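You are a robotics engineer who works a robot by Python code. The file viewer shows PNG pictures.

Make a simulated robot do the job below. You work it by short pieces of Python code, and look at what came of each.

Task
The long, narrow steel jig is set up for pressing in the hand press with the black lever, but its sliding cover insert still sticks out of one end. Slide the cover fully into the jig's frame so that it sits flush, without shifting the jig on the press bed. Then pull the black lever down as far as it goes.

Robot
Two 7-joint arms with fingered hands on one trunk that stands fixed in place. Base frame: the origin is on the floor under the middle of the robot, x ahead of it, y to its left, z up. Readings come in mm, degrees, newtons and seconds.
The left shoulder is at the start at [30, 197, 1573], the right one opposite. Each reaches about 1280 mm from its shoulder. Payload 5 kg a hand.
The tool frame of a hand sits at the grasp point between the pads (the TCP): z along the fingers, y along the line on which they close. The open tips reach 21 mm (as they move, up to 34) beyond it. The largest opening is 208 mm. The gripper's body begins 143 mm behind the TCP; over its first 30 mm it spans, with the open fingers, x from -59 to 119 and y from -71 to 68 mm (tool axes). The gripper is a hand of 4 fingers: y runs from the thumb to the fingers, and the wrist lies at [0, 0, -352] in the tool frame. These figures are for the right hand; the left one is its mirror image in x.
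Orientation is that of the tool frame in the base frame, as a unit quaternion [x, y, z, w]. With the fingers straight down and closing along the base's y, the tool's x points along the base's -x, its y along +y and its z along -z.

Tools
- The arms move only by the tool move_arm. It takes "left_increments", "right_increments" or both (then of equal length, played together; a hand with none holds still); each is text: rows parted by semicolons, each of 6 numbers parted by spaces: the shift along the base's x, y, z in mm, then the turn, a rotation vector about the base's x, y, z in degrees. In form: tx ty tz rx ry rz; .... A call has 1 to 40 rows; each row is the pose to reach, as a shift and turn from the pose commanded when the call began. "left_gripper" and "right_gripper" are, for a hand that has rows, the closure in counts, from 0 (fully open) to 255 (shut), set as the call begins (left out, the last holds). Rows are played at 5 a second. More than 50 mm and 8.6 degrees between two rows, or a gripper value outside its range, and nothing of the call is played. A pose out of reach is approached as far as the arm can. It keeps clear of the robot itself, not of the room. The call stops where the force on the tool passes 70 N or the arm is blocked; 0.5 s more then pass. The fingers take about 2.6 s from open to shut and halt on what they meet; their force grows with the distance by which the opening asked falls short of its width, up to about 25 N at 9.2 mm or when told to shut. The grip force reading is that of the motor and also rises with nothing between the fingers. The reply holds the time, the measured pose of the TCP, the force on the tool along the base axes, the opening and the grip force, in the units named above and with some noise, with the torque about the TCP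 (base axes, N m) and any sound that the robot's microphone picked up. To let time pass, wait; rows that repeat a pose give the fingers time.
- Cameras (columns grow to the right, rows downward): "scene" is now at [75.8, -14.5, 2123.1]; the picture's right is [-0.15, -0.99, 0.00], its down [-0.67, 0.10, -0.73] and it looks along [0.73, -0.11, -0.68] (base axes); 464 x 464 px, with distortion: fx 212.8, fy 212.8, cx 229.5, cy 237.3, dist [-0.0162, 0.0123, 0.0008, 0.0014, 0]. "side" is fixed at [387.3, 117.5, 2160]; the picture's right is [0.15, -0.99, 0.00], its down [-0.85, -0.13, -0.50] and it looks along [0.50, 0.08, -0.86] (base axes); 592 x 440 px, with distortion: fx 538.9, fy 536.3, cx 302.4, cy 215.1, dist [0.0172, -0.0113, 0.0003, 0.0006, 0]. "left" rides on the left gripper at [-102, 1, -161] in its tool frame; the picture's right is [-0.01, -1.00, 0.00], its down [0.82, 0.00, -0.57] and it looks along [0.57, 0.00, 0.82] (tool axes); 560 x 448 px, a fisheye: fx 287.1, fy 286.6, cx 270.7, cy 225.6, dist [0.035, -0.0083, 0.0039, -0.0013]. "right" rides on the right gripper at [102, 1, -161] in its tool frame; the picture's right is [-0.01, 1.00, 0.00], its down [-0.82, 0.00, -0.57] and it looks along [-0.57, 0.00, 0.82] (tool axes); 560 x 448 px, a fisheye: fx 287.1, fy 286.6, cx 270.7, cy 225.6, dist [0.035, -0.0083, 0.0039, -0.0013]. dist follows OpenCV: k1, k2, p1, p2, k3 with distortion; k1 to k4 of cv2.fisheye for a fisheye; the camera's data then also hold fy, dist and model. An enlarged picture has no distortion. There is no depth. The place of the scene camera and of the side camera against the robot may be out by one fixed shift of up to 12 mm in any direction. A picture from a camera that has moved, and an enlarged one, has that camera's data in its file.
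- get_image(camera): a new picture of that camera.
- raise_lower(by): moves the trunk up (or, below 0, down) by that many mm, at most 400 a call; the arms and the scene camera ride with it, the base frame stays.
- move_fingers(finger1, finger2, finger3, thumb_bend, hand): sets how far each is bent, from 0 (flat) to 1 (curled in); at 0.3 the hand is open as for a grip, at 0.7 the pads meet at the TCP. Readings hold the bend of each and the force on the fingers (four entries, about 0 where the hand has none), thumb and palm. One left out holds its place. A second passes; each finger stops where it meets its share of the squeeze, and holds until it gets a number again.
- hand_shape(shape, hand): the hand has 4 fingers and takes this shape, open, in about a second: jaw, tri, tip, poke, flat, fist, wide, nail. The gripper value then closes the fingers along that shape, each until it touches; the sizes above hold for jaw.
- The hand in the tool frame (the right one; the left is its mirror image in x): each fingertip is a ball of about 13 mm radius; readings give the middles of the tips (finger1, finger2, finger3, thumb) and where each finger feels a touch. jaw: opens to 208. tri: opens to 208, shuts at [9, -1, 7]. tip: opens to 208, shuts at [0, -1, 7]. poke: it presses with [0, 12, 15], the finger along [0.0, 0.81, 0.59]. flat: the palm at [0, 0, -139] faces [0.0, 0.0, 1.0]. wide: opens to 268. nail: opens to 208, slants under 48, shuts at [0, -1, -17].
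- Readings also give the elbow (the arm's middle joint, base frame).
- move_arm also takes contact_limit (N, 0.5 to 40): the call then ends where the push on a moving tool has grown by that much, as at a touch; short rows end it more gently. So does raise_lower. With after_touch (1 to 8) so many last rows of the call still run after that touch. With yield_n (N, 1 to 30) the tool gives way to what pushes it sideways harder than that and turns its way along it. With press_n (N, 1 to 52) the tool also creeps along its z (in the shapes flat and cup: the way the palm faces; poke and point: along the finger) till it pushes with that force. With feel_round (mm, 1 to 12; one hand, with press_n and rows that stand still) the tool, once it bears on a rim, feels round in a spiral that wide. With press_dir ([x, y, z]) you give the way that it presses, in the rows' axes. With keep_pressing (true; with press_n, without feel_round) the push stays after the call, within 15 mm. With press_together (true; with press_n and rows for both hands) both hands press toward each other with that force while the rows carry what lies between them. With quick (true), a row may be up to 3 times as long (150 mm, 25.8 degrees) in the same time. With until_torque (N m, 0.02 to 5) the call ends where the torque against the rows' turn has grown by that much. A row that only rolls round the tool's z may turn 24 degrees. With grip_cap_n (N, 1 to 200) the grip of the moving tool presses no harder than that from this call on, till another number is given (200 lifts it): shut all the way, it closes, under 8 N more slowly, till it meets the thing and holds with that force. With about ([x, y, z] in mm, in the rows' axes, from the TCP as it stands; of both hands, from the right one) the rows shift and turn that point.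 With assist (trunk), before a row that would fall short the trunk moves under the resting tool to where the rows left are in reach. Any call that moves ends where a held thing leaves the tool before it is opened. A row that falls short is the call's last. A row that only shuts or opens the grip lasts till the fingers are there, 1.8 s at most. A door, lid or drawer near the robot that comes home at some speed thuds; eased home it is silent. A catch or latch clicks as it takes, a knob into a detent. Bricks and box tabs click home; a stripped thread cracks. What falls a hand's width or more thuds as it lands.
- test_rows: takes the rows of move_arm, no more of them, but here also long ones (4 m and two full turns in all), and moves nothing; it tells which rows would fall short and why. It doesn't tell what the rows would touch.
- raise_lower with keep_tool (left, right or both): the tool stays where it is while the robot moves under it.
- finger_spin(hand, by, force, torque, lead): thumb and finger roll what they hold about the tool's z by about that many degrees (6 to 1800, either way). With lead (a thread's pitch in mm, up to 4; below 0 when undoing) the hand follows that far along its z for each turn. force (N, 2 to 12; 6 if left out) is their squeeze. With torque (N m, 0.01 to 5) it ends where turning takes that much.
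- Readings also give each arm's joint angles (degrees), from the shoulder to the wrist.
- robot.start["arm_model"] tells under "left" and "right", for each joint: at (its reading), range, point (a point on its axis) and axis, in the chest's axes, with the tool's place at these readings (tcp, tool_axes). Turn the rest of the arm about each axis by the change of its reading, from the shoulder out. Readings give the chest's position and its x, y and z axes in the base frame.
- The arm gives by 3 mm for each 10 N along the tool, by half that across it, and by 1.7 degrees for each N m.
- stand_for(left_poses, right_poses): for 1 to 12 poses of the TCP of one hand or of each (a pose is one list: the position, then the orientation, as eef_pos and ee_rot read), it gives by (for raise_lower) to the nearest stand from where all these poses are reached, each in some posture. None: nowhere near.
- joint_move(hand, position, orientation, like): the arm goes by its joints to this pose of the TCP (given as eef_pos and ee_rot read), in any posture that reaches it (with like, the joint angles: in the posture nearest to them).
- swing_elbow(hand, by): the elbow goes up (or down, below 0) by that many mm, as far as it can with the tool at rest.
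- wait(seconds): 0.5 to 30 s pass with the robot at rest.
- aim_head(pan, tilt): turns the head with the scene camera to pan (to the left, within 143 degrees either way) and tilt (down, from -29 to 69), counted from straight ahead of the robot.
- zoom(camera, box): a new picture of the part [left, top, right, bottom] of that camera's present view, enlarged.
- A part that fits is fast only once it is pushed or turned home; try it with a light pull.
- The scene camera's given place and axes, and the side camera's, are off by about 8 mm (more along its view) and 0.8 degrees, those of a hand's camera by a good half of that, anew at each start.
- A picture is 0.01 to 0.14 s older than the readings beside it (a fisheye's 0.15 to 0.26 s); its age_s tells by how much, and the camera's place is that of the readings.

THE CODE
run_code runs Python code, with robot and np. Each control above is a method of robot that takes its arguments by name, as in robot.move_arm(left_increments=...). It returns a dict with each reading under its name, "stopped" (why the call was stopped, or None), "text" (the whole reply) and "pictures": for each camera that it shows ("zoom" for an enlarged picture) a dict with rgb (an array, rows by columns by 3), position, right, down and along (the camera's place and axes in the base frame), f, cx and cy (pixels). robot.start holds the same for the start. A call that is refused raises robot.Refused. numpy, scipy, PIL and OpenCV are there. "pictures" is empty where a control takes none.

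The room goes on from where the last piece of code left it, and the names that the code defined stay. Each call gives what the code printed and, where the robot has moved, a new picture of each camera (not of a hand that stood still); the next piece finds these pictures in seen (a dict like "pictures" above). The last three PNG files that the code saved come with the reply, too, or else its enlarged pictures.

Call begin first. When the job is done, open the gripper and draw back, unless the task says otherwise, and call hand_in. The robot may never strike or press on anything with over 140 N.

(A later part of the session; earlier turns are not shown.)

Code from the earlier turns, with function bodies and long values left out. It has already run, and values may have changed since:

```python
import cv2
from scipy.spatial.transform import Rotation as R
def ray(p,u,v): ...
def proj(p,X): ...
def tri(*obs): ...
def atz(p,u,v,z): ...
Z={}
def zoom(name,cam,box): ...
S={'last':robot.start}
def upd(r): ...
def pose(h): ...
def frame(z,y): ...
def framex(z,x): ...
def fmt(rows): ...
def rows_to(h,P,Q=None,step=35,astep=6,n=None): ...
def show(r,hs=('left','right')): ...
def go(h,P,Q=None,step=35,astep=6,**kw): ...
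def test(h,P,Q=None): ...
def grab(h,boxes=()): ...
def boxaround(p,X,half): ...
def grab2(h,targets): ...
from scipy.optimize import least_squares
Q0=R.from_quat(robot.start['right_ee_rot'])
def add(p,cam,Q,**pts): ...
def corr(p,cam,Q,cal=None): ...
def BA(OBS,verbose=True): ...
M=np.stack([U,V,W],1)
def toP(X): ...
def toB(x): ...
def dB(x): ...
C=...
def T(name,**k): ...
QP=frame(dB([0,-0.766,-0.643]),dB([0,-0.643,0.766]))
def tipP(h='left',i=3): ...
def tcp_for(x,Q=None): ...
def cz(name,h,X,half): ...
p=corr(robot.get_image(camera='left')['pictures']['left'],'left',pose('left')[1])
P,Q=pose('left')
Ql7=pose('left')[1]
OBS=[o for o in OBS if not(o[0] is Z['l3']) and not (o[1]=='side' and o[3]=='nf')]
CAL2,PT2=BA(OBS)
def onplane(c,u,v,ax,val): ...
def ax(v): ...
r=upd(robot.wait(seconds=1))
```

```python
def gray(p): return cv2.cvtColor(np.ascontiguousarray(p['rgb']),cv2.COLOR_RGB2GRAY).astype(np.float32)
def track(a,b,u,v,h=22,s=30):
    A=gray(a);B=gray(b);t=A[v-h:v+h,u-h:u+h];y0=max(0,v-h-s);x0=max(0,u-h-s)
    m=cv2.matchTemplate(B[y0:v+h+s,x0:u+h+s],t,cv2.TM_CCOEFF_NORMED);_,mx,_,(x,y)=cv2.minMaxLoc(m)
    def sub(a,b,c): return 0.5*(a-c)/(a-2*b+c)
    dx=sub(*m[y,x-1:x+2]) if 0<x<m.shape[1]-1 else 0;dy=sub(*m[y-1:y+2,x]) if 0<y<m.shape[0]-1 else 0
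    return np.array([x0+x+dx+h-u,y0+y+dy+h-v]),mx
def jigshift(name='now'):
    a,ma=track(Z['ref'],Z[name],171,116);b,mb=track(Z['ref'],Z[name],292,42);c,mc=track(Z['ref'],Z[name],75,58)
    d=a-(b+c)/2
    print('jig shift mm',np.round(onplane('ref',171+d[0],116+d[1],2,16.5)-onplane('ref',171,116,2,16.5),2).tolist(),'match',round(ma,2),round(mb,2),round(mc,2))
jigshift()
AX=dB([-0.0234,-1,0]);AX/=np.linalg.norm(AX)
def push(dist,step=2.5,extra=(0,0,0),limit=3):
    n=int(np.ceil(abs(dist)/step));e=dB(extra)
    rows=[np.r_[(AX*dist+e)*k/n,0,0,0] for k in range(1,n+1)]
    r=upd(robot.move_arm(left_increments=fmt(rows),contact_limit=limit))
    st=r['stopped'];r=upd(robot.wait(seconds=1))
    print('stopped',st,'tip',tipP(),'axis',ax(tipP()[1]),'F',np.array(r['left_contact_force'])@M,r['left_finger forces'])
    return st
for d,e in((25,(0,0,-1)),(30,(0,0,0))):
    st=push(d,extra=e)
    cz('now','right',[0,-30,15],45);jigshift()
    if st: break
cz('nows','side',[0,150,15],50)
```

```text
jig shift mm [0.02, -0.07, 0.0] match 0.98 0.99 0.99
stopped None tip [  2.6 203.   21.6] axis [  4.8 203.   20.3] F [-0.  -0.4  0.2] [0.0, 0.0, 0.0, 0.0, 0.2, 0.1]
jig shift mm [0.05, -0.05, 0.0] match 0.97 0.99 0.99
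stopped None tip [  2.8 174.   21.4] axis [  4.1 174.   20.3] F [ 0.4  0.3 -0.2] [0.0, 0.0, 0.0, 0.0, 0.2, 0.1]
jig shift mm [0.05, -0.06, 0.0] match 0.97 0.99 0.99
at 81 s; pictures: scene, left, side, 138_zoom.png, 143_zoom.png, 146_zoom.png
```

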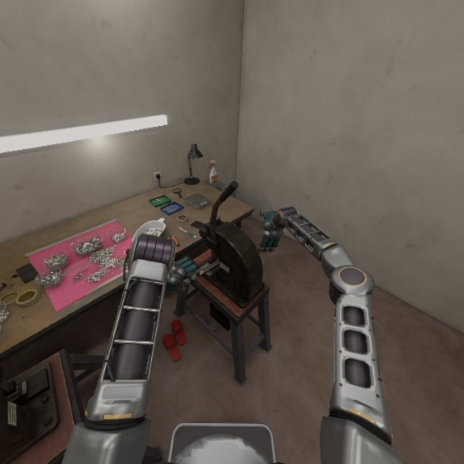

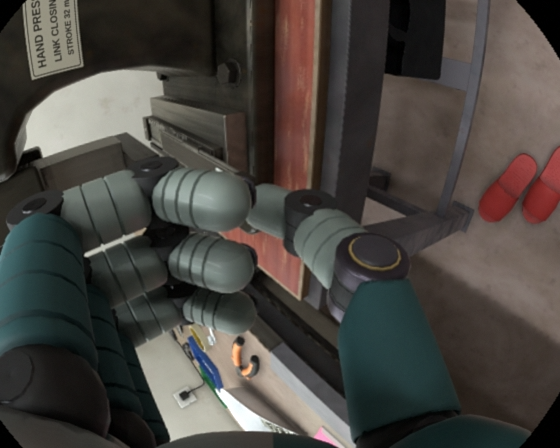

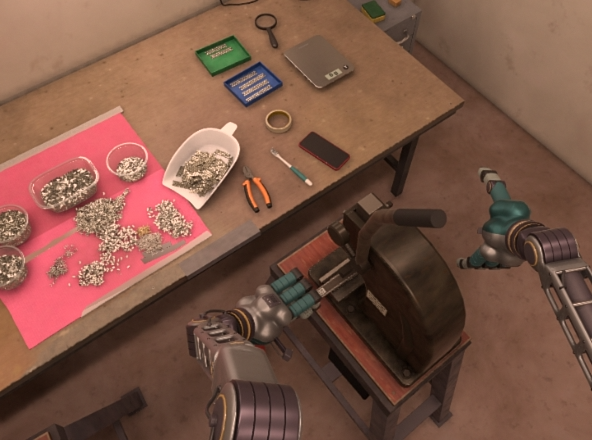

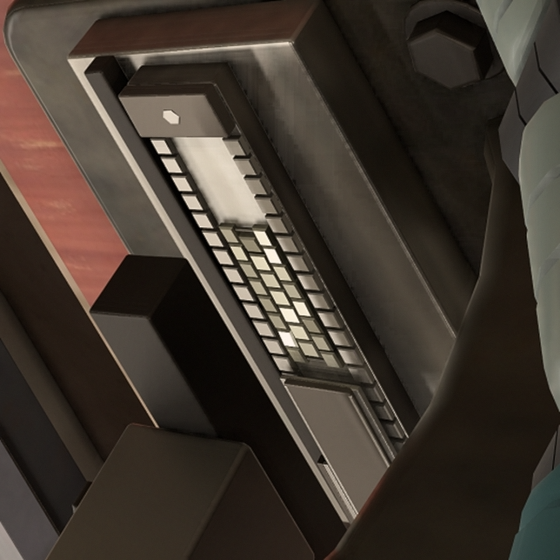

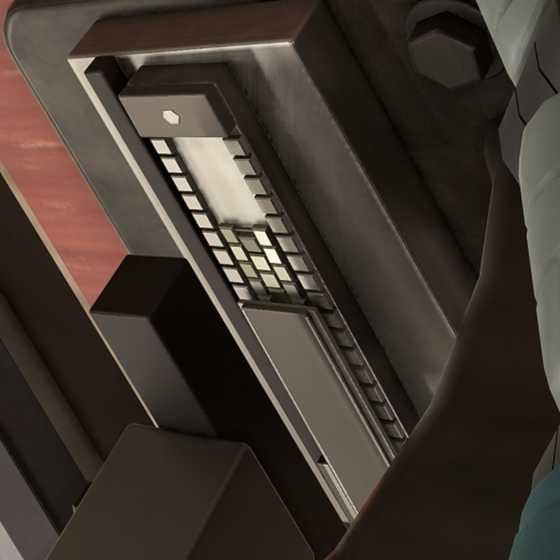

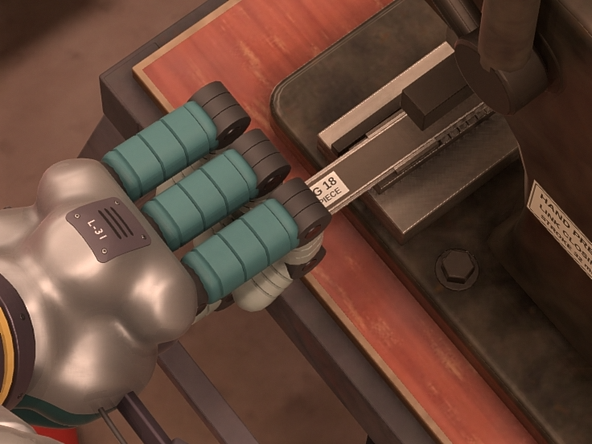

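```python
print('cover tip',onplane('now',272,307,2,18.5))
for d,e in((25,(0.5,0,0)),(20,(0,0,0))):
    st=push(d,extra=e)
    cz('now','right',[0,-30,15],45);jigshift()
    if st: break
cz('nows','side',[0,100,15],40)
cz('nowl','left',[0,100,15],50)
```

```text
cover tip [  2.3 -12.9  18.5]
stopped None tip [  1.9 147.6  21. ] axis [  3.5 147.6  20.3] F [-0.5  1.4 -0.2] [0.0, 0.0, 0.0, 0.1, 0.8, 0.1]
jig shift mm [-0.06, -0.05, 0.0] match 0.97 1.0 0.99
stopped None tip [  2.4 128.   21.1] axis [  3.  128.   20.3] F [ 0.6 -0.6 -0.7] [0.0, 0.1, 0.0, 0.0, 0.7, 0.0]
jig shift mm [-0.06, -0.07, 0.0] match 0.97 1.0 1.0
at 90 s; pictures: scene, left, side, 157_zoom.png, 160_zoom.png, 163_zoom.png
```

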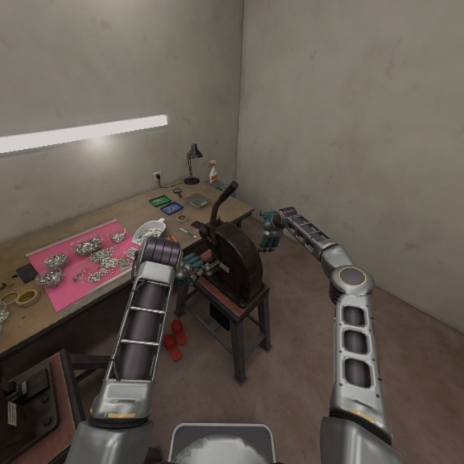

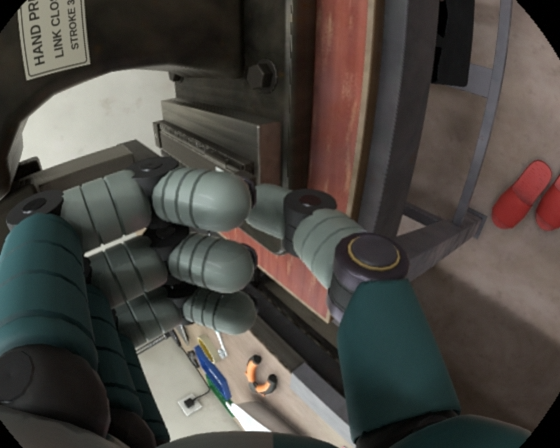

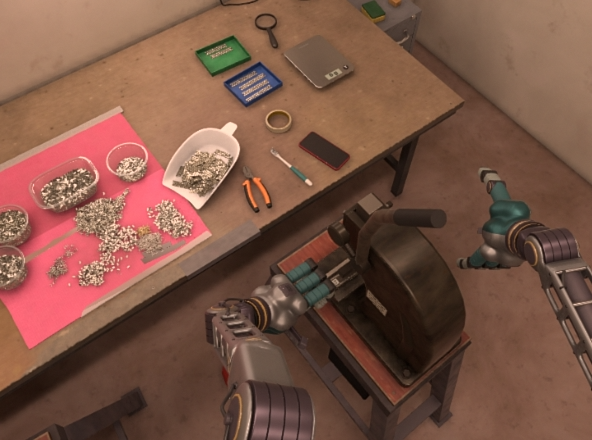

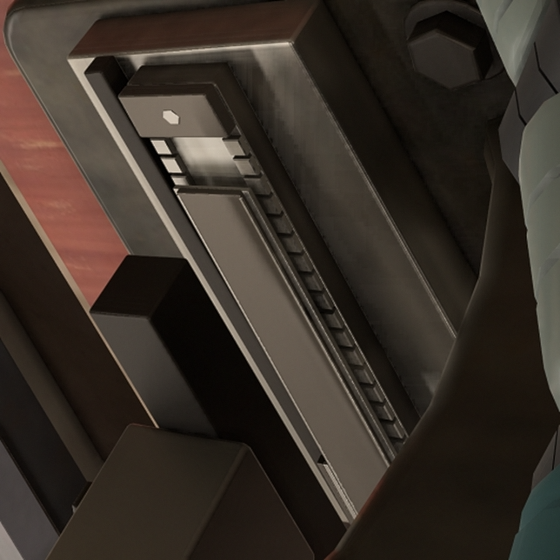

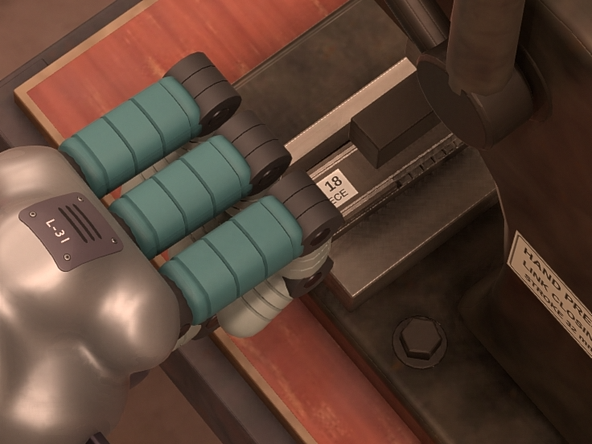

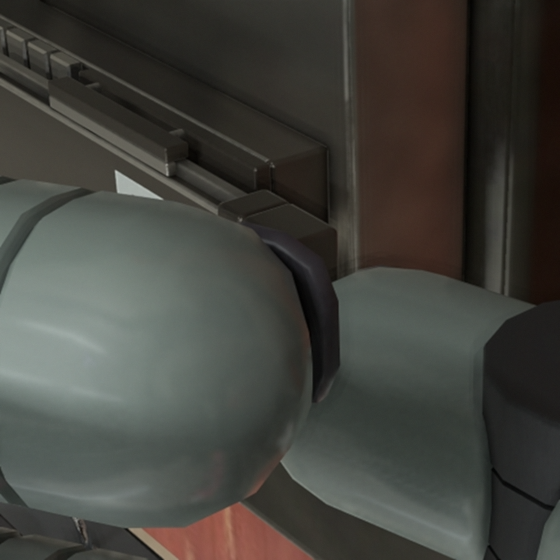

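```python
print('cover tip',onplane('now',208,193,2,18.5),'block edge',onplane('now',185,137,2,16.5))
for d in(8,4,3):
    st=push(d,step=1,limit=2)
    cz('now','right',[0,-30,15],45);jigshift()
    if st or S['last']['left_finger forces'][4]>1.8: break
cz('nowz','right',[0,-75,15],20)
cz('nowl','left',[0,90,15],40)
```

```text
cover tip [  1.7 -57.4  18.5] block edge [  0.3 -77.   16.5]
stopped None tip [  2.6 121.2  21.3] axis [  2.8 121.2  20.3] F [ 0.7  1.2 -0.2] [0.0, 0.0, 0.0, 0.1, 0.4, 0.0]
jig shift mm [-0.05, -0.07, 0.0] match 0.98 1.0 1.0
stopped None tip [  2.2 117.5  22.2] axis [  2.8 117.5  20.3] F [-0.3  0.2 -0.1] [0.0, 0.1, 0.0, 0.0, 0.1, 0.0]
jig shift mm [-0.05, -0.09, 0.0] match 0.97 1.0 1.0
stopped None tip [  2.2 113.8  22.1] axis [  2.7 113.8  20.3] F [0.5 1.3 0.4] [0.0, 0.0, 0.0, 0.0, 0.2, 0.0]
jig shift mm [-0.06, -0.15, 0.0] match 0.96 1.0 1.0
at 100 s; pictures: scene, left, side, 179_zoom.png, 182_zoom.png, 185_zoom.png
```

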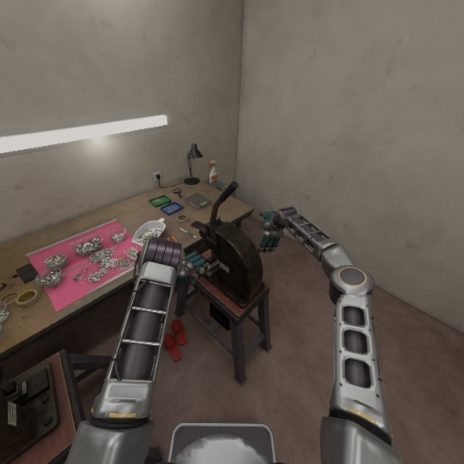

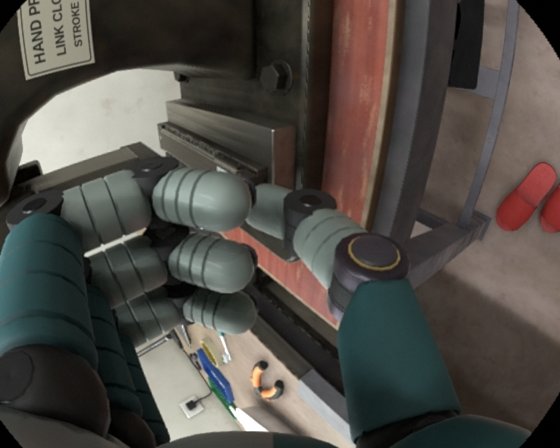

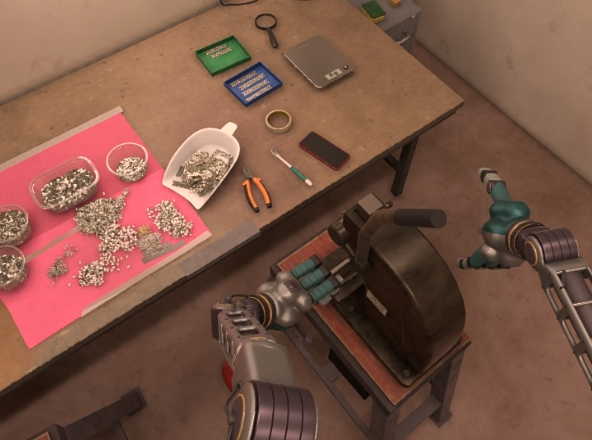

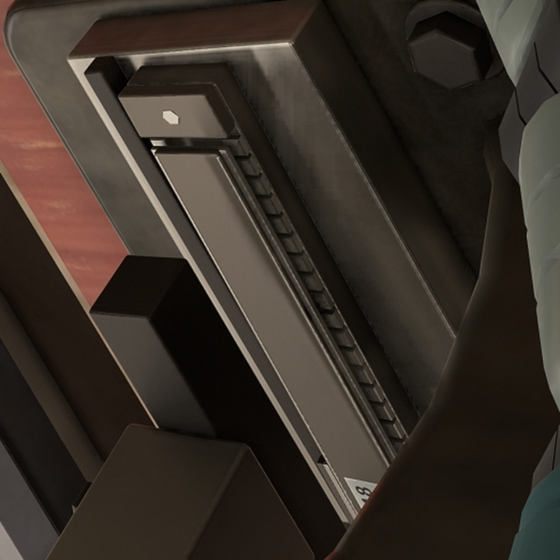

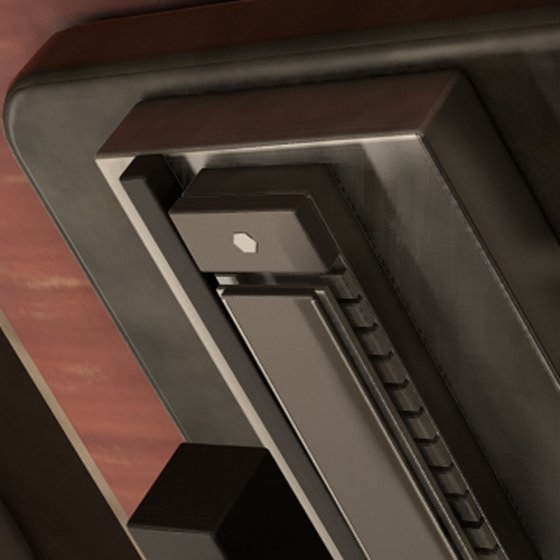

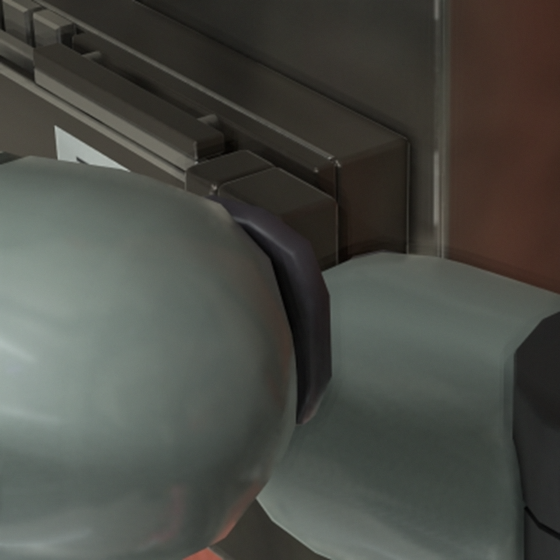

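```python
def jigshift(name='now'):
    a,ma=track(Z['ref'],Z[name],171,114,h=13,s=30);b,mb=track(Z['ref'],Z[name],292,42);c,mc=track(Z['ref'],Z[name],75,58)
    d=a-(b+c)/2
    s=onplane('ref',171+d[0],116+d[1],2,16.5)-onplane('ref',171,116,2,16.5)
    print('jig shift mm',np.round(s,2).tolist(),'match',round(ma,2),round(mb,2),round(mc,2));return s
for d in(2,1.5,1,1,1):
    st=push(d,step=0.5,limit=2)
    cz('now','right',[0,-30,15],45);s=jigshift()
    if st or S['last']['left_finger forces'][4]>1.8 or abs(s[1])>0.4: break
cz('nowz','right',[0,-75,15],20)
cz('nowl','left',[0,90,15],40)
```

```text
stopped None tip [  3.1 110.5  22.2] axis [  2.6 110.5  20.3] F [ 0.1 -0.2 -0.4] [0.0, 0.0, 0.0, 0.1, 0.5, 0.0]
jig shift mm [-0.07, -0.1, 0.0] match 0.98 1.0 1.0
stopped None tip [  1.8 111.4  22.1] axis [  2.6 111.4  20.3] F [0.4 0.3 0.1] [0.1, 0.1, 0.0, 0.0, 0.6, 0.1]
jig shift mm [-0.05, -0.09, 0.0] match 0.98 1.0 1.0
stopped None tip [  2.9 109.8  21.4] axis [  2.6 109.8  20.3] F [0.2 1.1 0.4] [0.1, 0.0, 0.1, 0.0, 1.3, 0.0]
jig shift mm [0.04, -0.25, 0.0] match 0.98 1.0 1.0
stopped None tip [  3.8 108.6  22.5] axis [  2.5 108.6  20.3] F [-0.3  1.3  0.6] [0.1, 0.1, 0.2, 0.0, 1.3, 0.0]
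jig shift mm [0.05, -1.29, 0.0] match 0.98 0.99 0.99
at 111 s; pictures: scene, left, side, 206_zoom.png, 209_zoom.png, 212_zoom.png
```

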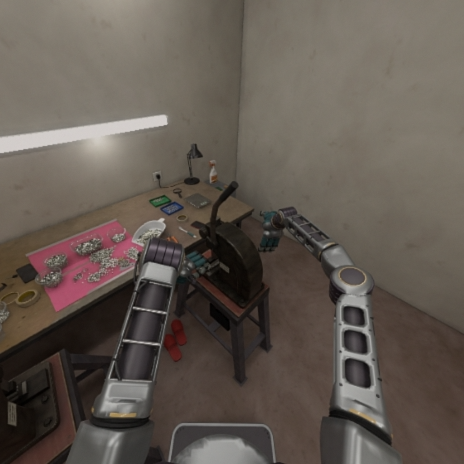

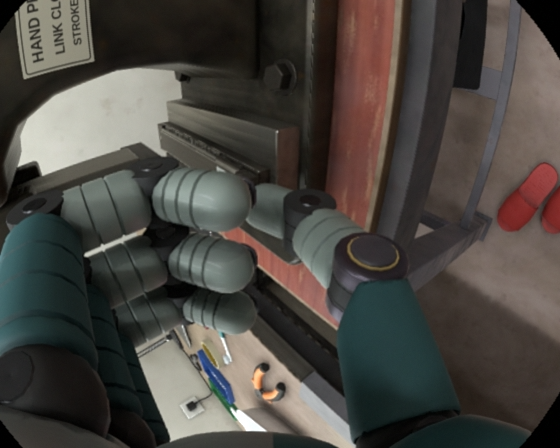

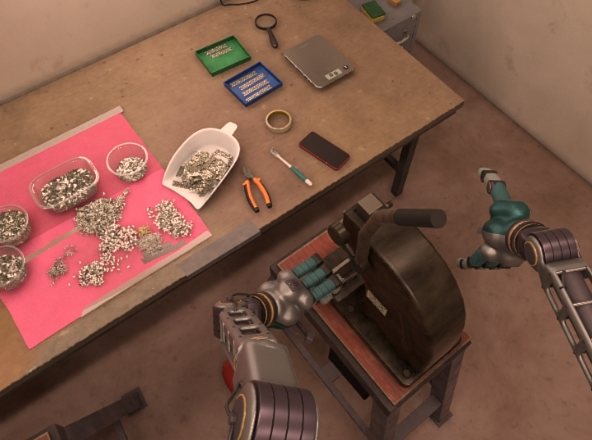

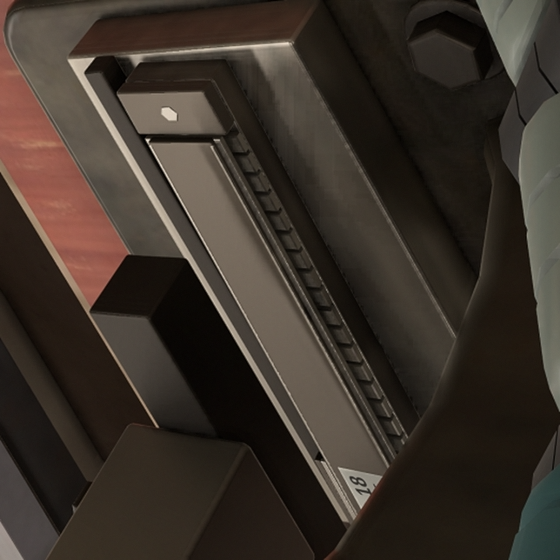

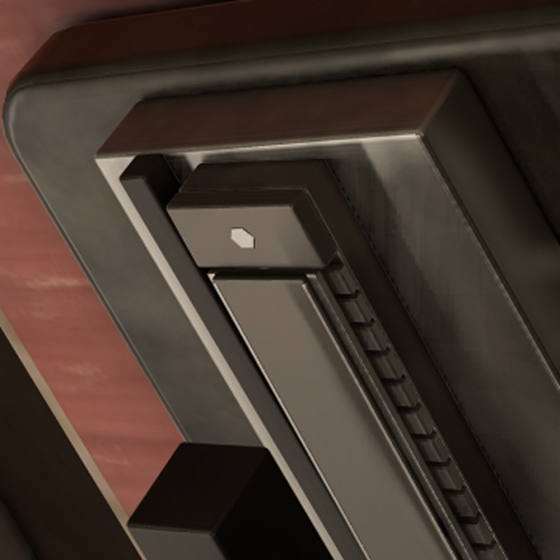

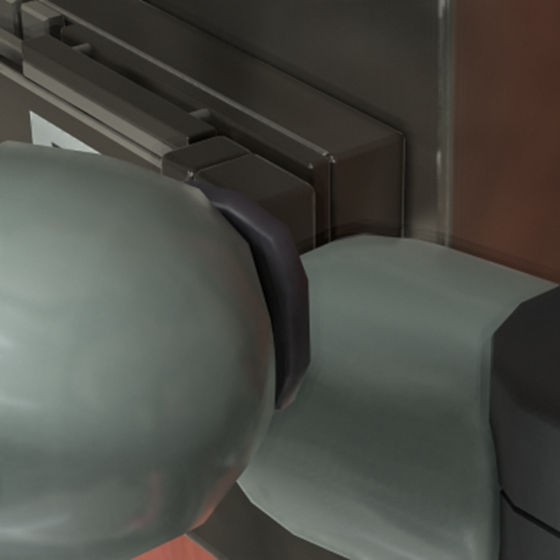

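```python
push(-20,step=4,limit=5)
r=upd(robot.move_arm(left_increments=fmt([np.r_[dB([0,20*k,8*k]),0,0,0] for k in range(1,7)])))
r=upd(robot.hand_shape(shape='jaw',hand='left'))
r=upd(robot.wait(seconds=1));show(r)
cz('now','right',[0,-30,15],45);s=jigshift()
cz('nowz','right',[0,-75,15],14)
cz('nowl','left',[0,70,15],30)
cz('nows','side',[0,70,15],25)
```

```text
stopped None tip [  2.4 129.5  19.7] axis [  3.  129.5  20.3] F [-1.  -0.1 -0.9] [0.0, 0.0, 0.1, 0.0, 0.0, 0.0]
t 117.1 stopped None
left [843.7 241.2 843.9] F [-0.1  0.4 -0.7] T [-0.05, 0.0, -0.01] gap 207.8 J [ -9.5  63.5 -49.7  96.7 -74.6 -62.7  37.4] elb [ 468.1  224.2 1422.6]
right [1128.9 -229.3  959.5] F [-0.5  0.6  0.5] T [0.06, -0.03, -0.02] gap 207.8 J [  23.8   75.7   57.9   46.1  -80.2   44.6 -167.8] elb [ 474.5 -376.9 1270.1]
jig shift mm [0.06, -1.28, 0.0] match 0.98 0.99 1.0
at 119 s; pictures: scene, left, side, 224_zoom.png, 227_zoom.png, 230_zoom.png
```

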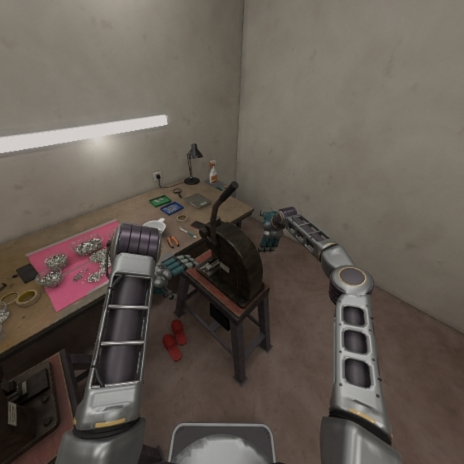

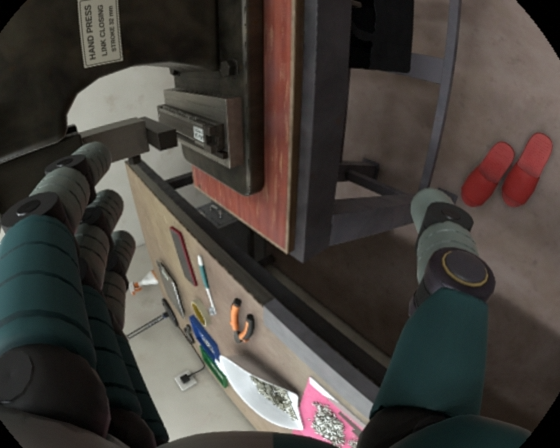

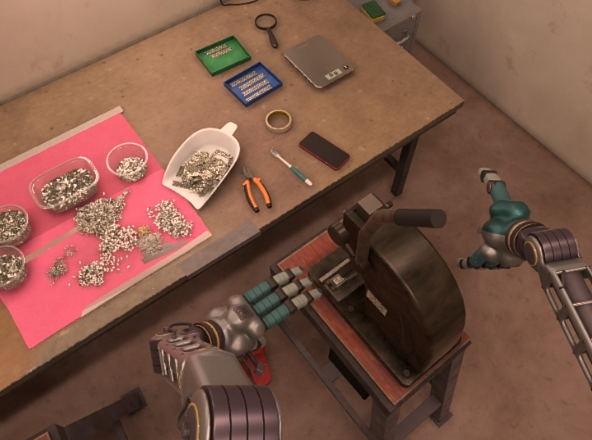

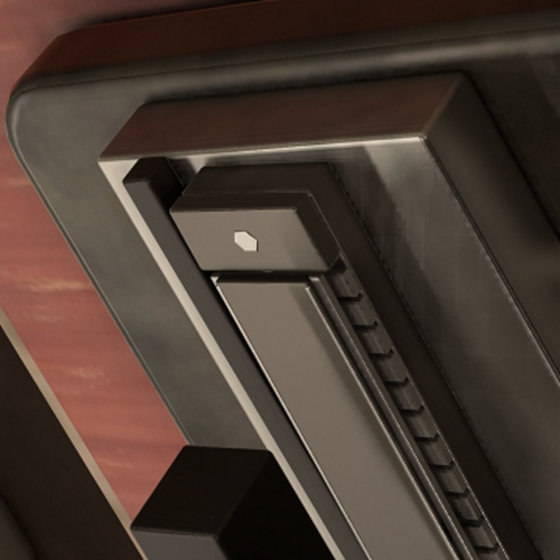

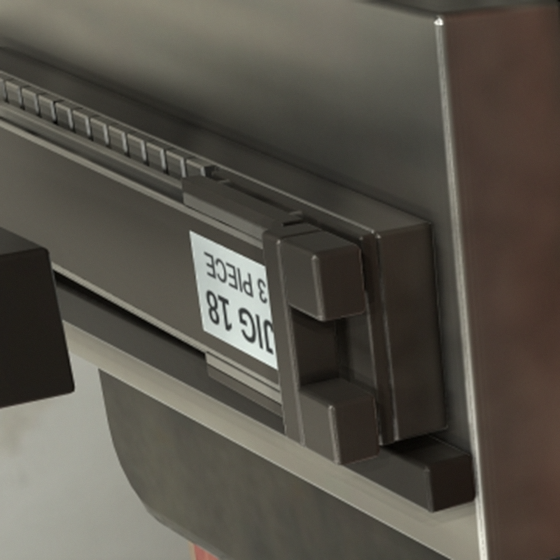

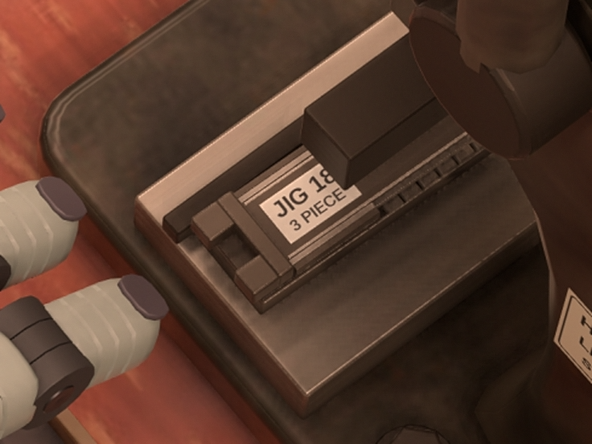

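```python
print('frame bottom corner',onplane('nowl',428,220,2,0.5),'prong end',onplane('nowl',315,257,2,23.5),'cap in',onplane('nowl',263,232,2,23.5))
Qv=framex(dB([0.35,-0.45,-0.82]),dB([0.8,-0.55,0]))
Pv=toB([-90,215,130])
test('left',Pv,Qv)
print(toP(Pv+Qv.apply([-102,1,-161])),[toP(Pv+Qv.apply(t)) for t in S['last']['left_fingertips']])
cz('nowf','left',[0,-75,15],14)
```

```text
frame bottom corner [-13.3  88.1   0.5] prong end [-13.   94.5  23.5] cap in [-13.5  79.2  23.5]
every row is in reach
left fingertips at the last pose, as now bent (base frame): [[807.0, 23.0, 896.0], [837.0, 34.0, 915.0], [866.0, 44.0, 936.0], [788.0, 261.0, 868.0]]
[-224.   325.8  208.1] [array([-180.5,  131.3,  126.9]), array([-152. ,  117.1,  146.7]), array([-123.5,  102.9,  167. ]), array([-22.2, 308.8,  99.8])]
at 120 s; pictures: scene, side, 235_zoom.png
```

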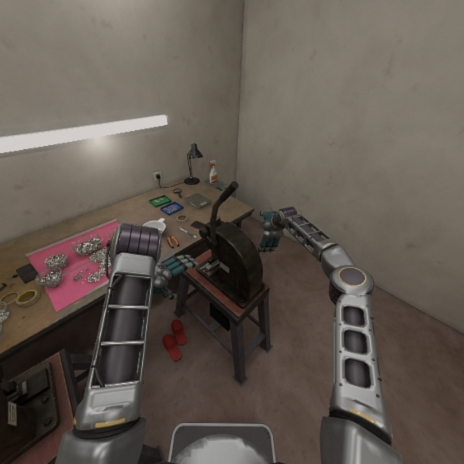

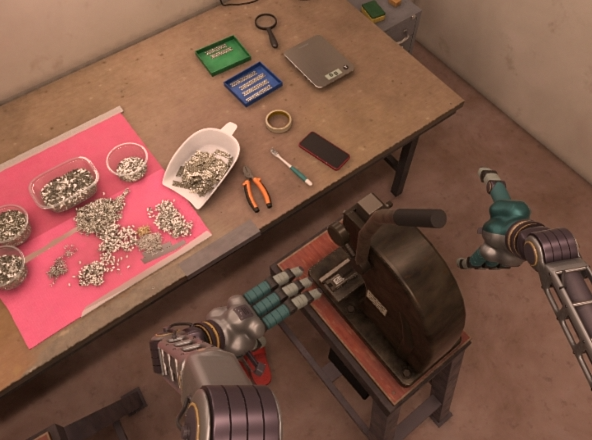

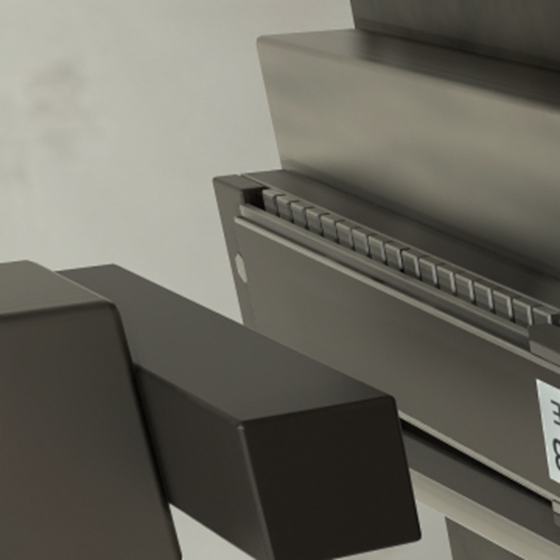

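```python
go('left',toB([-30,270,130]),Qv)
go('left',toB([-130,245,130]),Qv)
cz('n2','left',[0,75,15],20)
cz('n3','left',[0,-70,15],14)
cz('n4','left',[-60,80,290],70)
```

```text
t 122.4 stopped None
left [809.5 226.1 899.8] F [ 0.5  0.8 -0.3] T [0.01, 0.0, -0.03] gap 207.9 J [-41.   63.7 -65.7 113.7 -64.7 -36.2   6.7] elb [ 381.4   23.6 1506.4]
t 123.5 stopped None
left [756.5 140.4 898.7] F [-0.7 -1.1 -0.6] T [0.07, -0.05, 0.02] gap 207.9 J [-52.1  66.7 -64.8 121.8 -54.  -34.3   4.8] elb [ 334.1  -51.5 1514.5]
at 125 s; pictures: scene, left, side, 241_zoom.png, 244_zoom.png, 247_zoom.png
```

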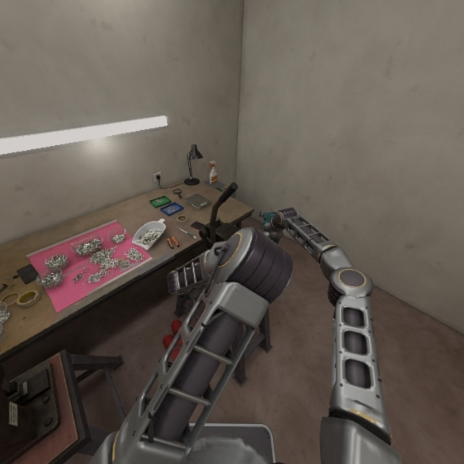

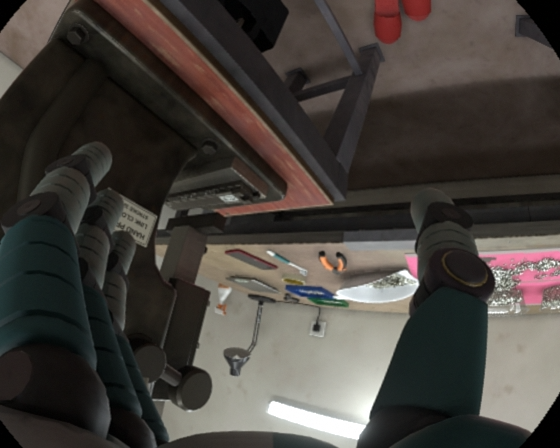

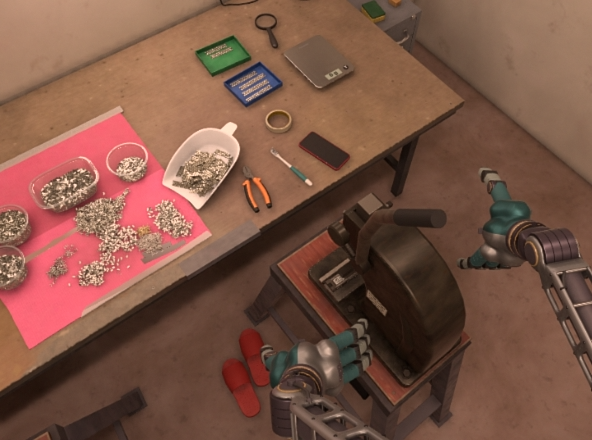

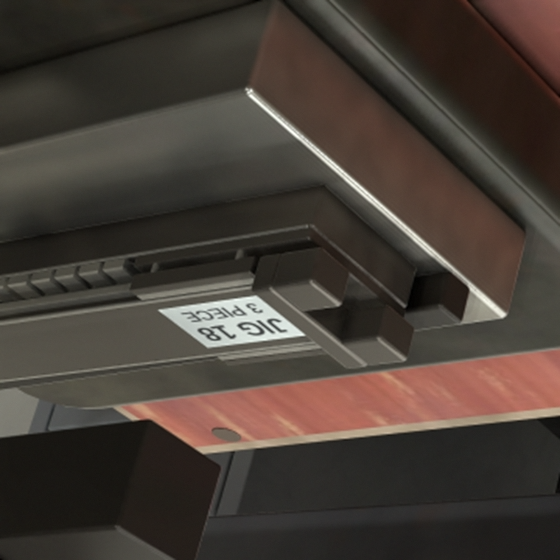

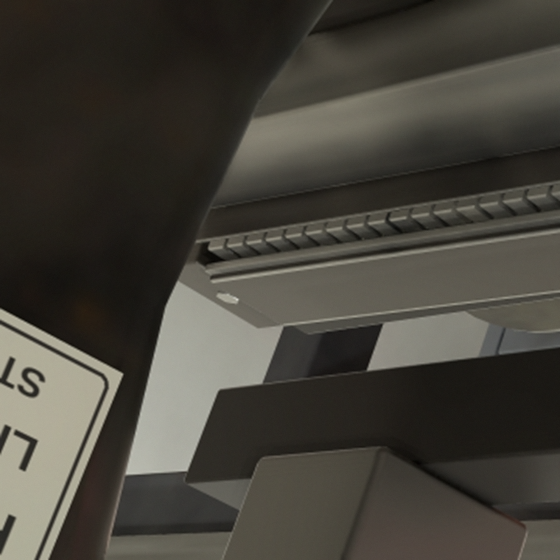

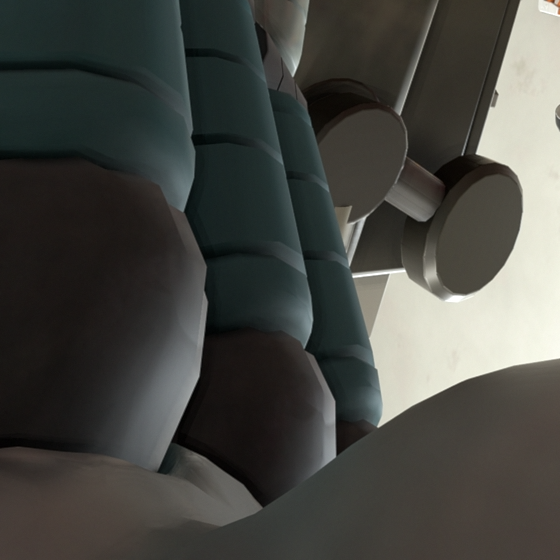

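```python
go('left',toB([-110,330,230]),Qv)
Qs=framex(dB([0.45,-0.89,0.0]),dB([-0.2,-0.1,1]))
Ps=toB([-130,290,560])
print(Ps,(Qs*pose('left')[1].inv()).as_rotvec(degrees=True))
test('left',Ps,Qs)
print(robot.stand_for(left_poses=[list(np.r_[Ps,Qs.as_quat()])])['text'])
AM=robot.start['arm_model']
def fk(h,J,chest=None):
    m=AM[h];r=S['last'];c0=np.array(r['chest position']) if chest is None else np.array(chest);A=np.array(r['chest axes']).T
    Rt=np.eye(3);t=np.zeros(3);pts=[]
    for j in range(7):
        p=np.array(m['point'][j]);a=np.array(m['axis'][j]);pts.append(c0+A@(Rt@p+t))
        Rj=R.from_rotvec(a/np.linalg.norm(a)*(J[j]-m['at'][j]),degrees=True).as_matrix()
        t=t+Rt@(p-Rj@p);Rt=Rt@Rj
    return c0+A@(Rt@np.array(m['tcp'])+t),R.from_matrix(A@Rt@np.array(m['tool_axes']).T),np.array(pts)
P_,Q_,pts=fk('left',S['last']['left_joint angles']);print(P_,pose('left')[0],(Q_*pose('left')[1].inv()).as_rotvec(degrees=True),pts)
```

```text
t 126.5 stopped None
left [ 710.6  212.9 1000.5] F [1.4 0.4 0.3] T [0.01, 0.01, 0.02] gap 207.9 J [-55.1  51.2 -74.3 128.5 -71.1 -33.5   5.9] elb [ 283.1   25.8 1612. ]
[ 725.7  170.2 1329.6] [ 20.3 -59.1 -25.7]
every row is in reach
left fingertips at the last pose, as now bent (base frame): [[704.0, 64.0, 1267.0], [702.0, 56.0, 1303.0], [699.0, 48.0, 1339.0], [766.0, 278.0, 1355.0]]
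by: 0.0
[ 705.9  212.1 1002.3] [ 710.6  212.9 1000.5] [ 0.1 -0.3 -0. ] [[  30.1  135.5 1072.9]
 [  30.3  196.3 1240.1]
 [  94.4  140.9 1355.9]
 [ 282.2   25.  1611.5]
 [ 379.8   89.2 1521. ]
 [ 504.6  235.3 1290.2]
 [ 544.6  230.7 1233. ]]
at 126 s; pictures: scene, left, side
```

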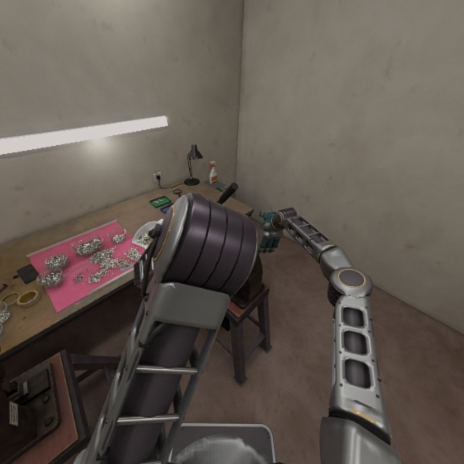

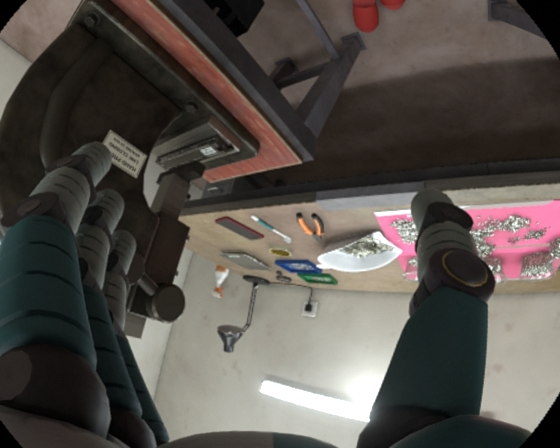

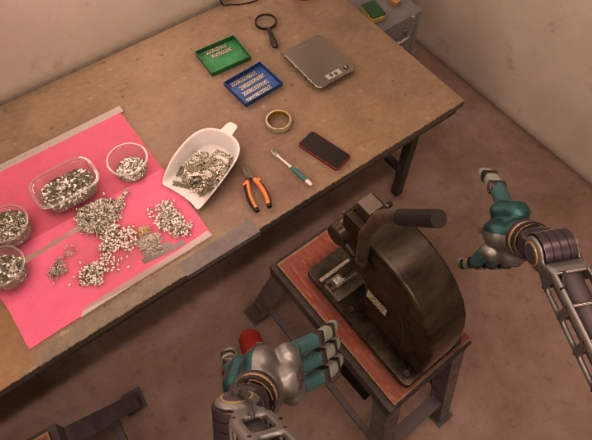

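```python
def ik(h,P,Q,J0,chest=None,w=0.02):
    rg=np.array(AM[h]['range']);J0=np.clip(J0,rg[:,0]+1,rg[:,1]-1)
    def f(J):
        p,q,_=fk(h,J,chest);return np.r_[p-P,5*(q*Q.inv()).as_rotvec(degrees=True),w*(J-J0)]
    s=least_squares(f,J0,bounds=(rg[:,0],rg[:,1]));e=f(s.x)
    return s.x,np.linalg.norm(e[:3]),np.linalg.norm(e[3:6])/5,fk(h,s.x,chest)[2]
for J0 in([20,20,20,120,-40,20,-30],[40,40,50,120,-60,20,-60],[10,10,0,130,0,-30,-90],[60,60,70,120,-90,0,0]):
    J,e,ea,pts=ik('left',Ps,Qs,np.array(J0,float));print(J,round(e,1),round(ea,1),pts[3])
```

```text
[  19.4    7.1   13.5  142.7  -26.5  -55.9 -110.3] 0.0 0.0 [ 128.9  379.4 1673.1]
[  44.7    8.9   40.3  142.7  -24.8  -54.1 -114.9] 0.0 0.0 [ 126.   408.  1660.5]
[   8.3    6.9    1.8  142.7  -27.   -56.5 -108.7] 0.0 0.0 [ 130.1  369.2 1676.9]
[  77.6   64.7   98.3  142.7 -164.    48.2  -16.5] 0.0 0.0 [ 164.5  654.  1297.4]
at 126 s; pictures: none, as the robot has not moved
```

```python
Qs=framex(dB([0.15,-0.99,0.0]),dB([-0.2,0,1]))
Ps=toB([-80,400,540])
test('left',Ps,Qs)
go('left',Ps,Qs)
for J0 in([40,20,20,120,-30,-40,-100],[50,50,50,120,-60,-20,-60]):
    J,e,ea,pts=ik('left',Ps,Qs,np.array(J0,float));print(J,round(e,1),round(ea,1),pts[3])
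```

```text
every row is in reach
left fingertips at the last pose, as now bent (base frame): [[627.0, 187.0, 1250.0], [623.0, 181.0, 1286.0], [618.0, 175.0, 1322.0], [754.0, 373.0, 1332.0]]
t 129.8 stopped None
left [ 681.8  278.8 1308.8] F [ 0.1  0.  -0.2] T [-0.01, -0.03, 0.04] gap 207.9 J [-34.8  32.9 -84.2 130.9 -68.7 -99.1 -68. ] elb [ 270.5  227.  1655.1]
[ 48.1   8.9  14.8 129.9 -81.4 -64.6 -76.4] 0.0 0.0 [ 115.1  429.1 1651.3]
[ 73.6  11.4  42.8 129.9 -83.1 -59.2 -77.2] 0.0 0.0 [  93.6  459.7 1636.5]
at 130 s; pictures: scene, left, side
```

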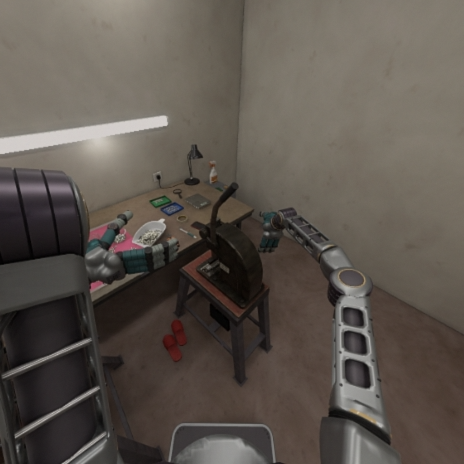

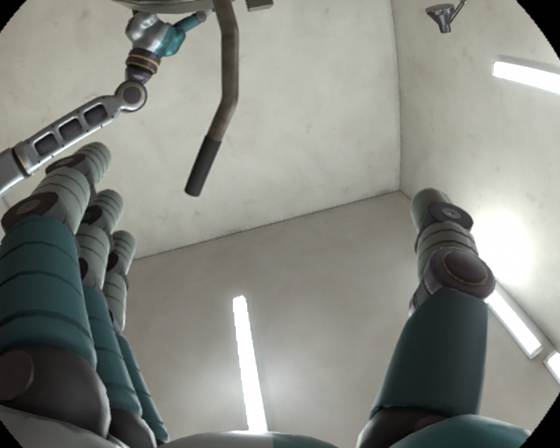

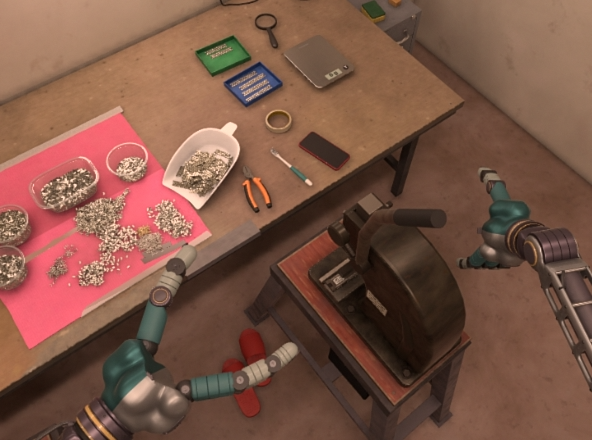

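```python
cz('g1','left',[-165,75,600],50)
try:
    r=upd(robot.joint_move(hand='left',position=list(Ps),orientation=list(Qs.as_quat()),like=[48,9,15,130,-81,-65,-76]));show(r,('left',))
except robot.Refused as e: print(e)
Qs2=framex(dB([0.35,-0.88,-0.3]),dB([-0.2,0,1]))
go('left',toB([-170,300,540]),Qs2)
cz('g2','left',[-165,75,600],60)
cz('g3','side',[-165,75,600],45)
```

```text
t 136.6 stopped None
left [ 680.8  283.  1310.2] F [-1.  -0.3  0. ] T [-0.02, -0.01, 0.0] gap 207.9 J [ 44.2   7.8  10.4 130.5 -81.6 -65.5 -75.8] elb [ 110.4  419.4 1658.6]
t 137.9 stopped None
left [ 692.1  147.4 1310.1] F [ 0.3 -0.6 -0.1] T [0.05, 0.02, 0.13] gap 207.9 J [ 27.9  -4.8  25.6 140.5 -36.8 -27.3 -92.8] elb [  37.5  346.6 1695.7]
at 139 s; pictures: scene, left, side, 258_zoom.png, 263_zoom.png, 266_zoom.png
```

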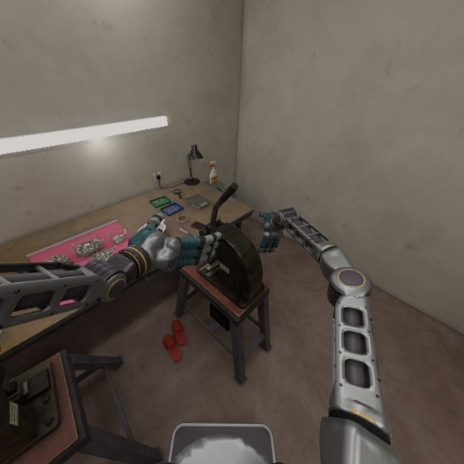

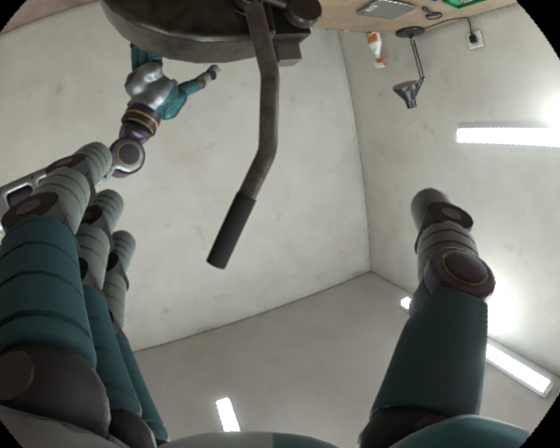

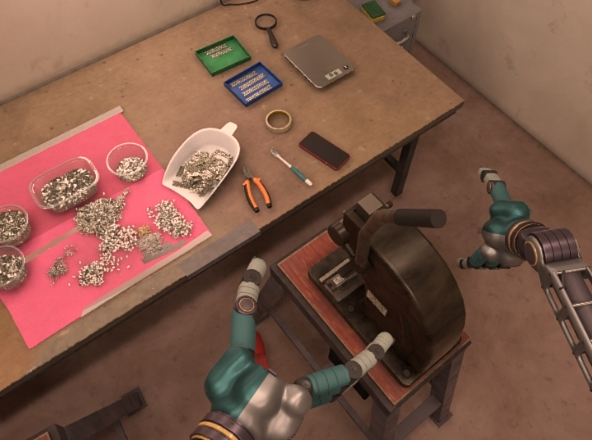

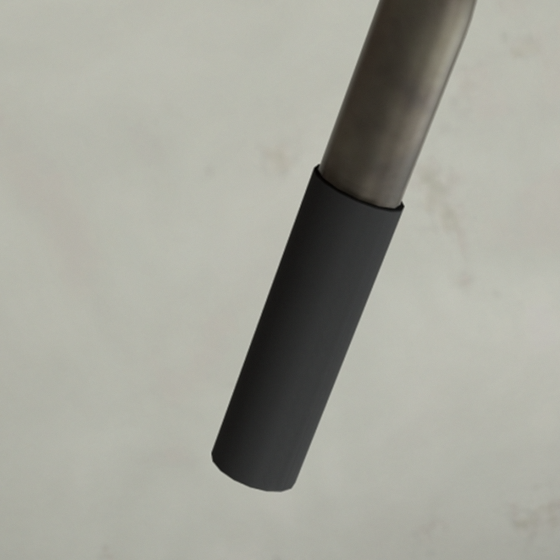

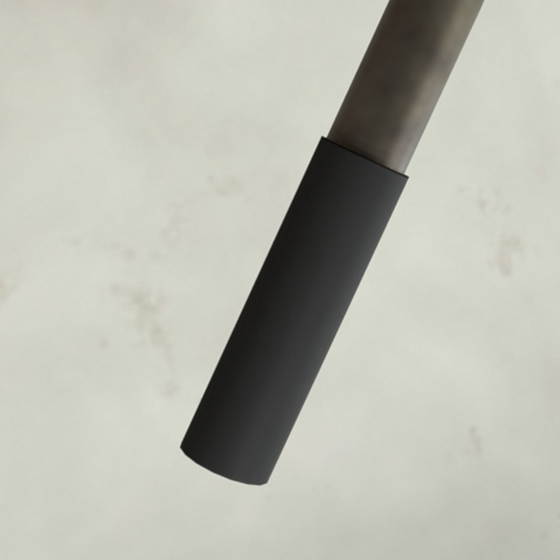

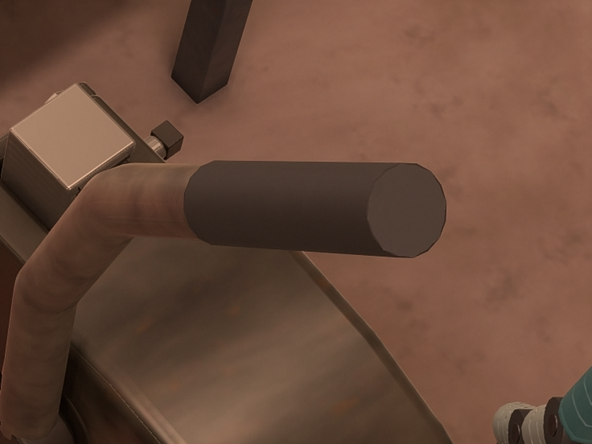

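```python
C['r1']=corr(Z['r1'],'right',Q0)
E1=toP(T('grip end',g1=(253,472),g2=(224,466),g3=(407,210),r1=(352,484)))
E0=toP(T('grip start',g1=(360,186),g2=(366,157),g3=(216,203)))
toP(T('hub',l6=(158,272),l2=(211,306),n4=(360,165)))
print('dia',np.hypot(87,40)/C['g2']['f']*np.linalg.norm(toB(E0)-C['g2']['position']))
a0=E1-E0;print(np.linalg.norm(a0));a0/=np.linalg.norm(a0);print(np.round(a0,3).tolist())
```

```text
grip end [-200.4   75.9  655.1] base [ 831.9  -28.6 1424.7] err [1.8 1.6 2.  2.3]
grip start [-132.9   75.7  566.9] base [ 878.6   20.  1336.6] err [1.1 0.8 1.8]
hub [-73.8  92.1 260.9] base [ 907.7   74.2 1030.5] err [3.  1.2 2.2]
dia 30.686963461904753
110.98586040091418
[-0.608, 0.001, 0.794]
at 139 s; pictures: none, as the robot has not moved
```

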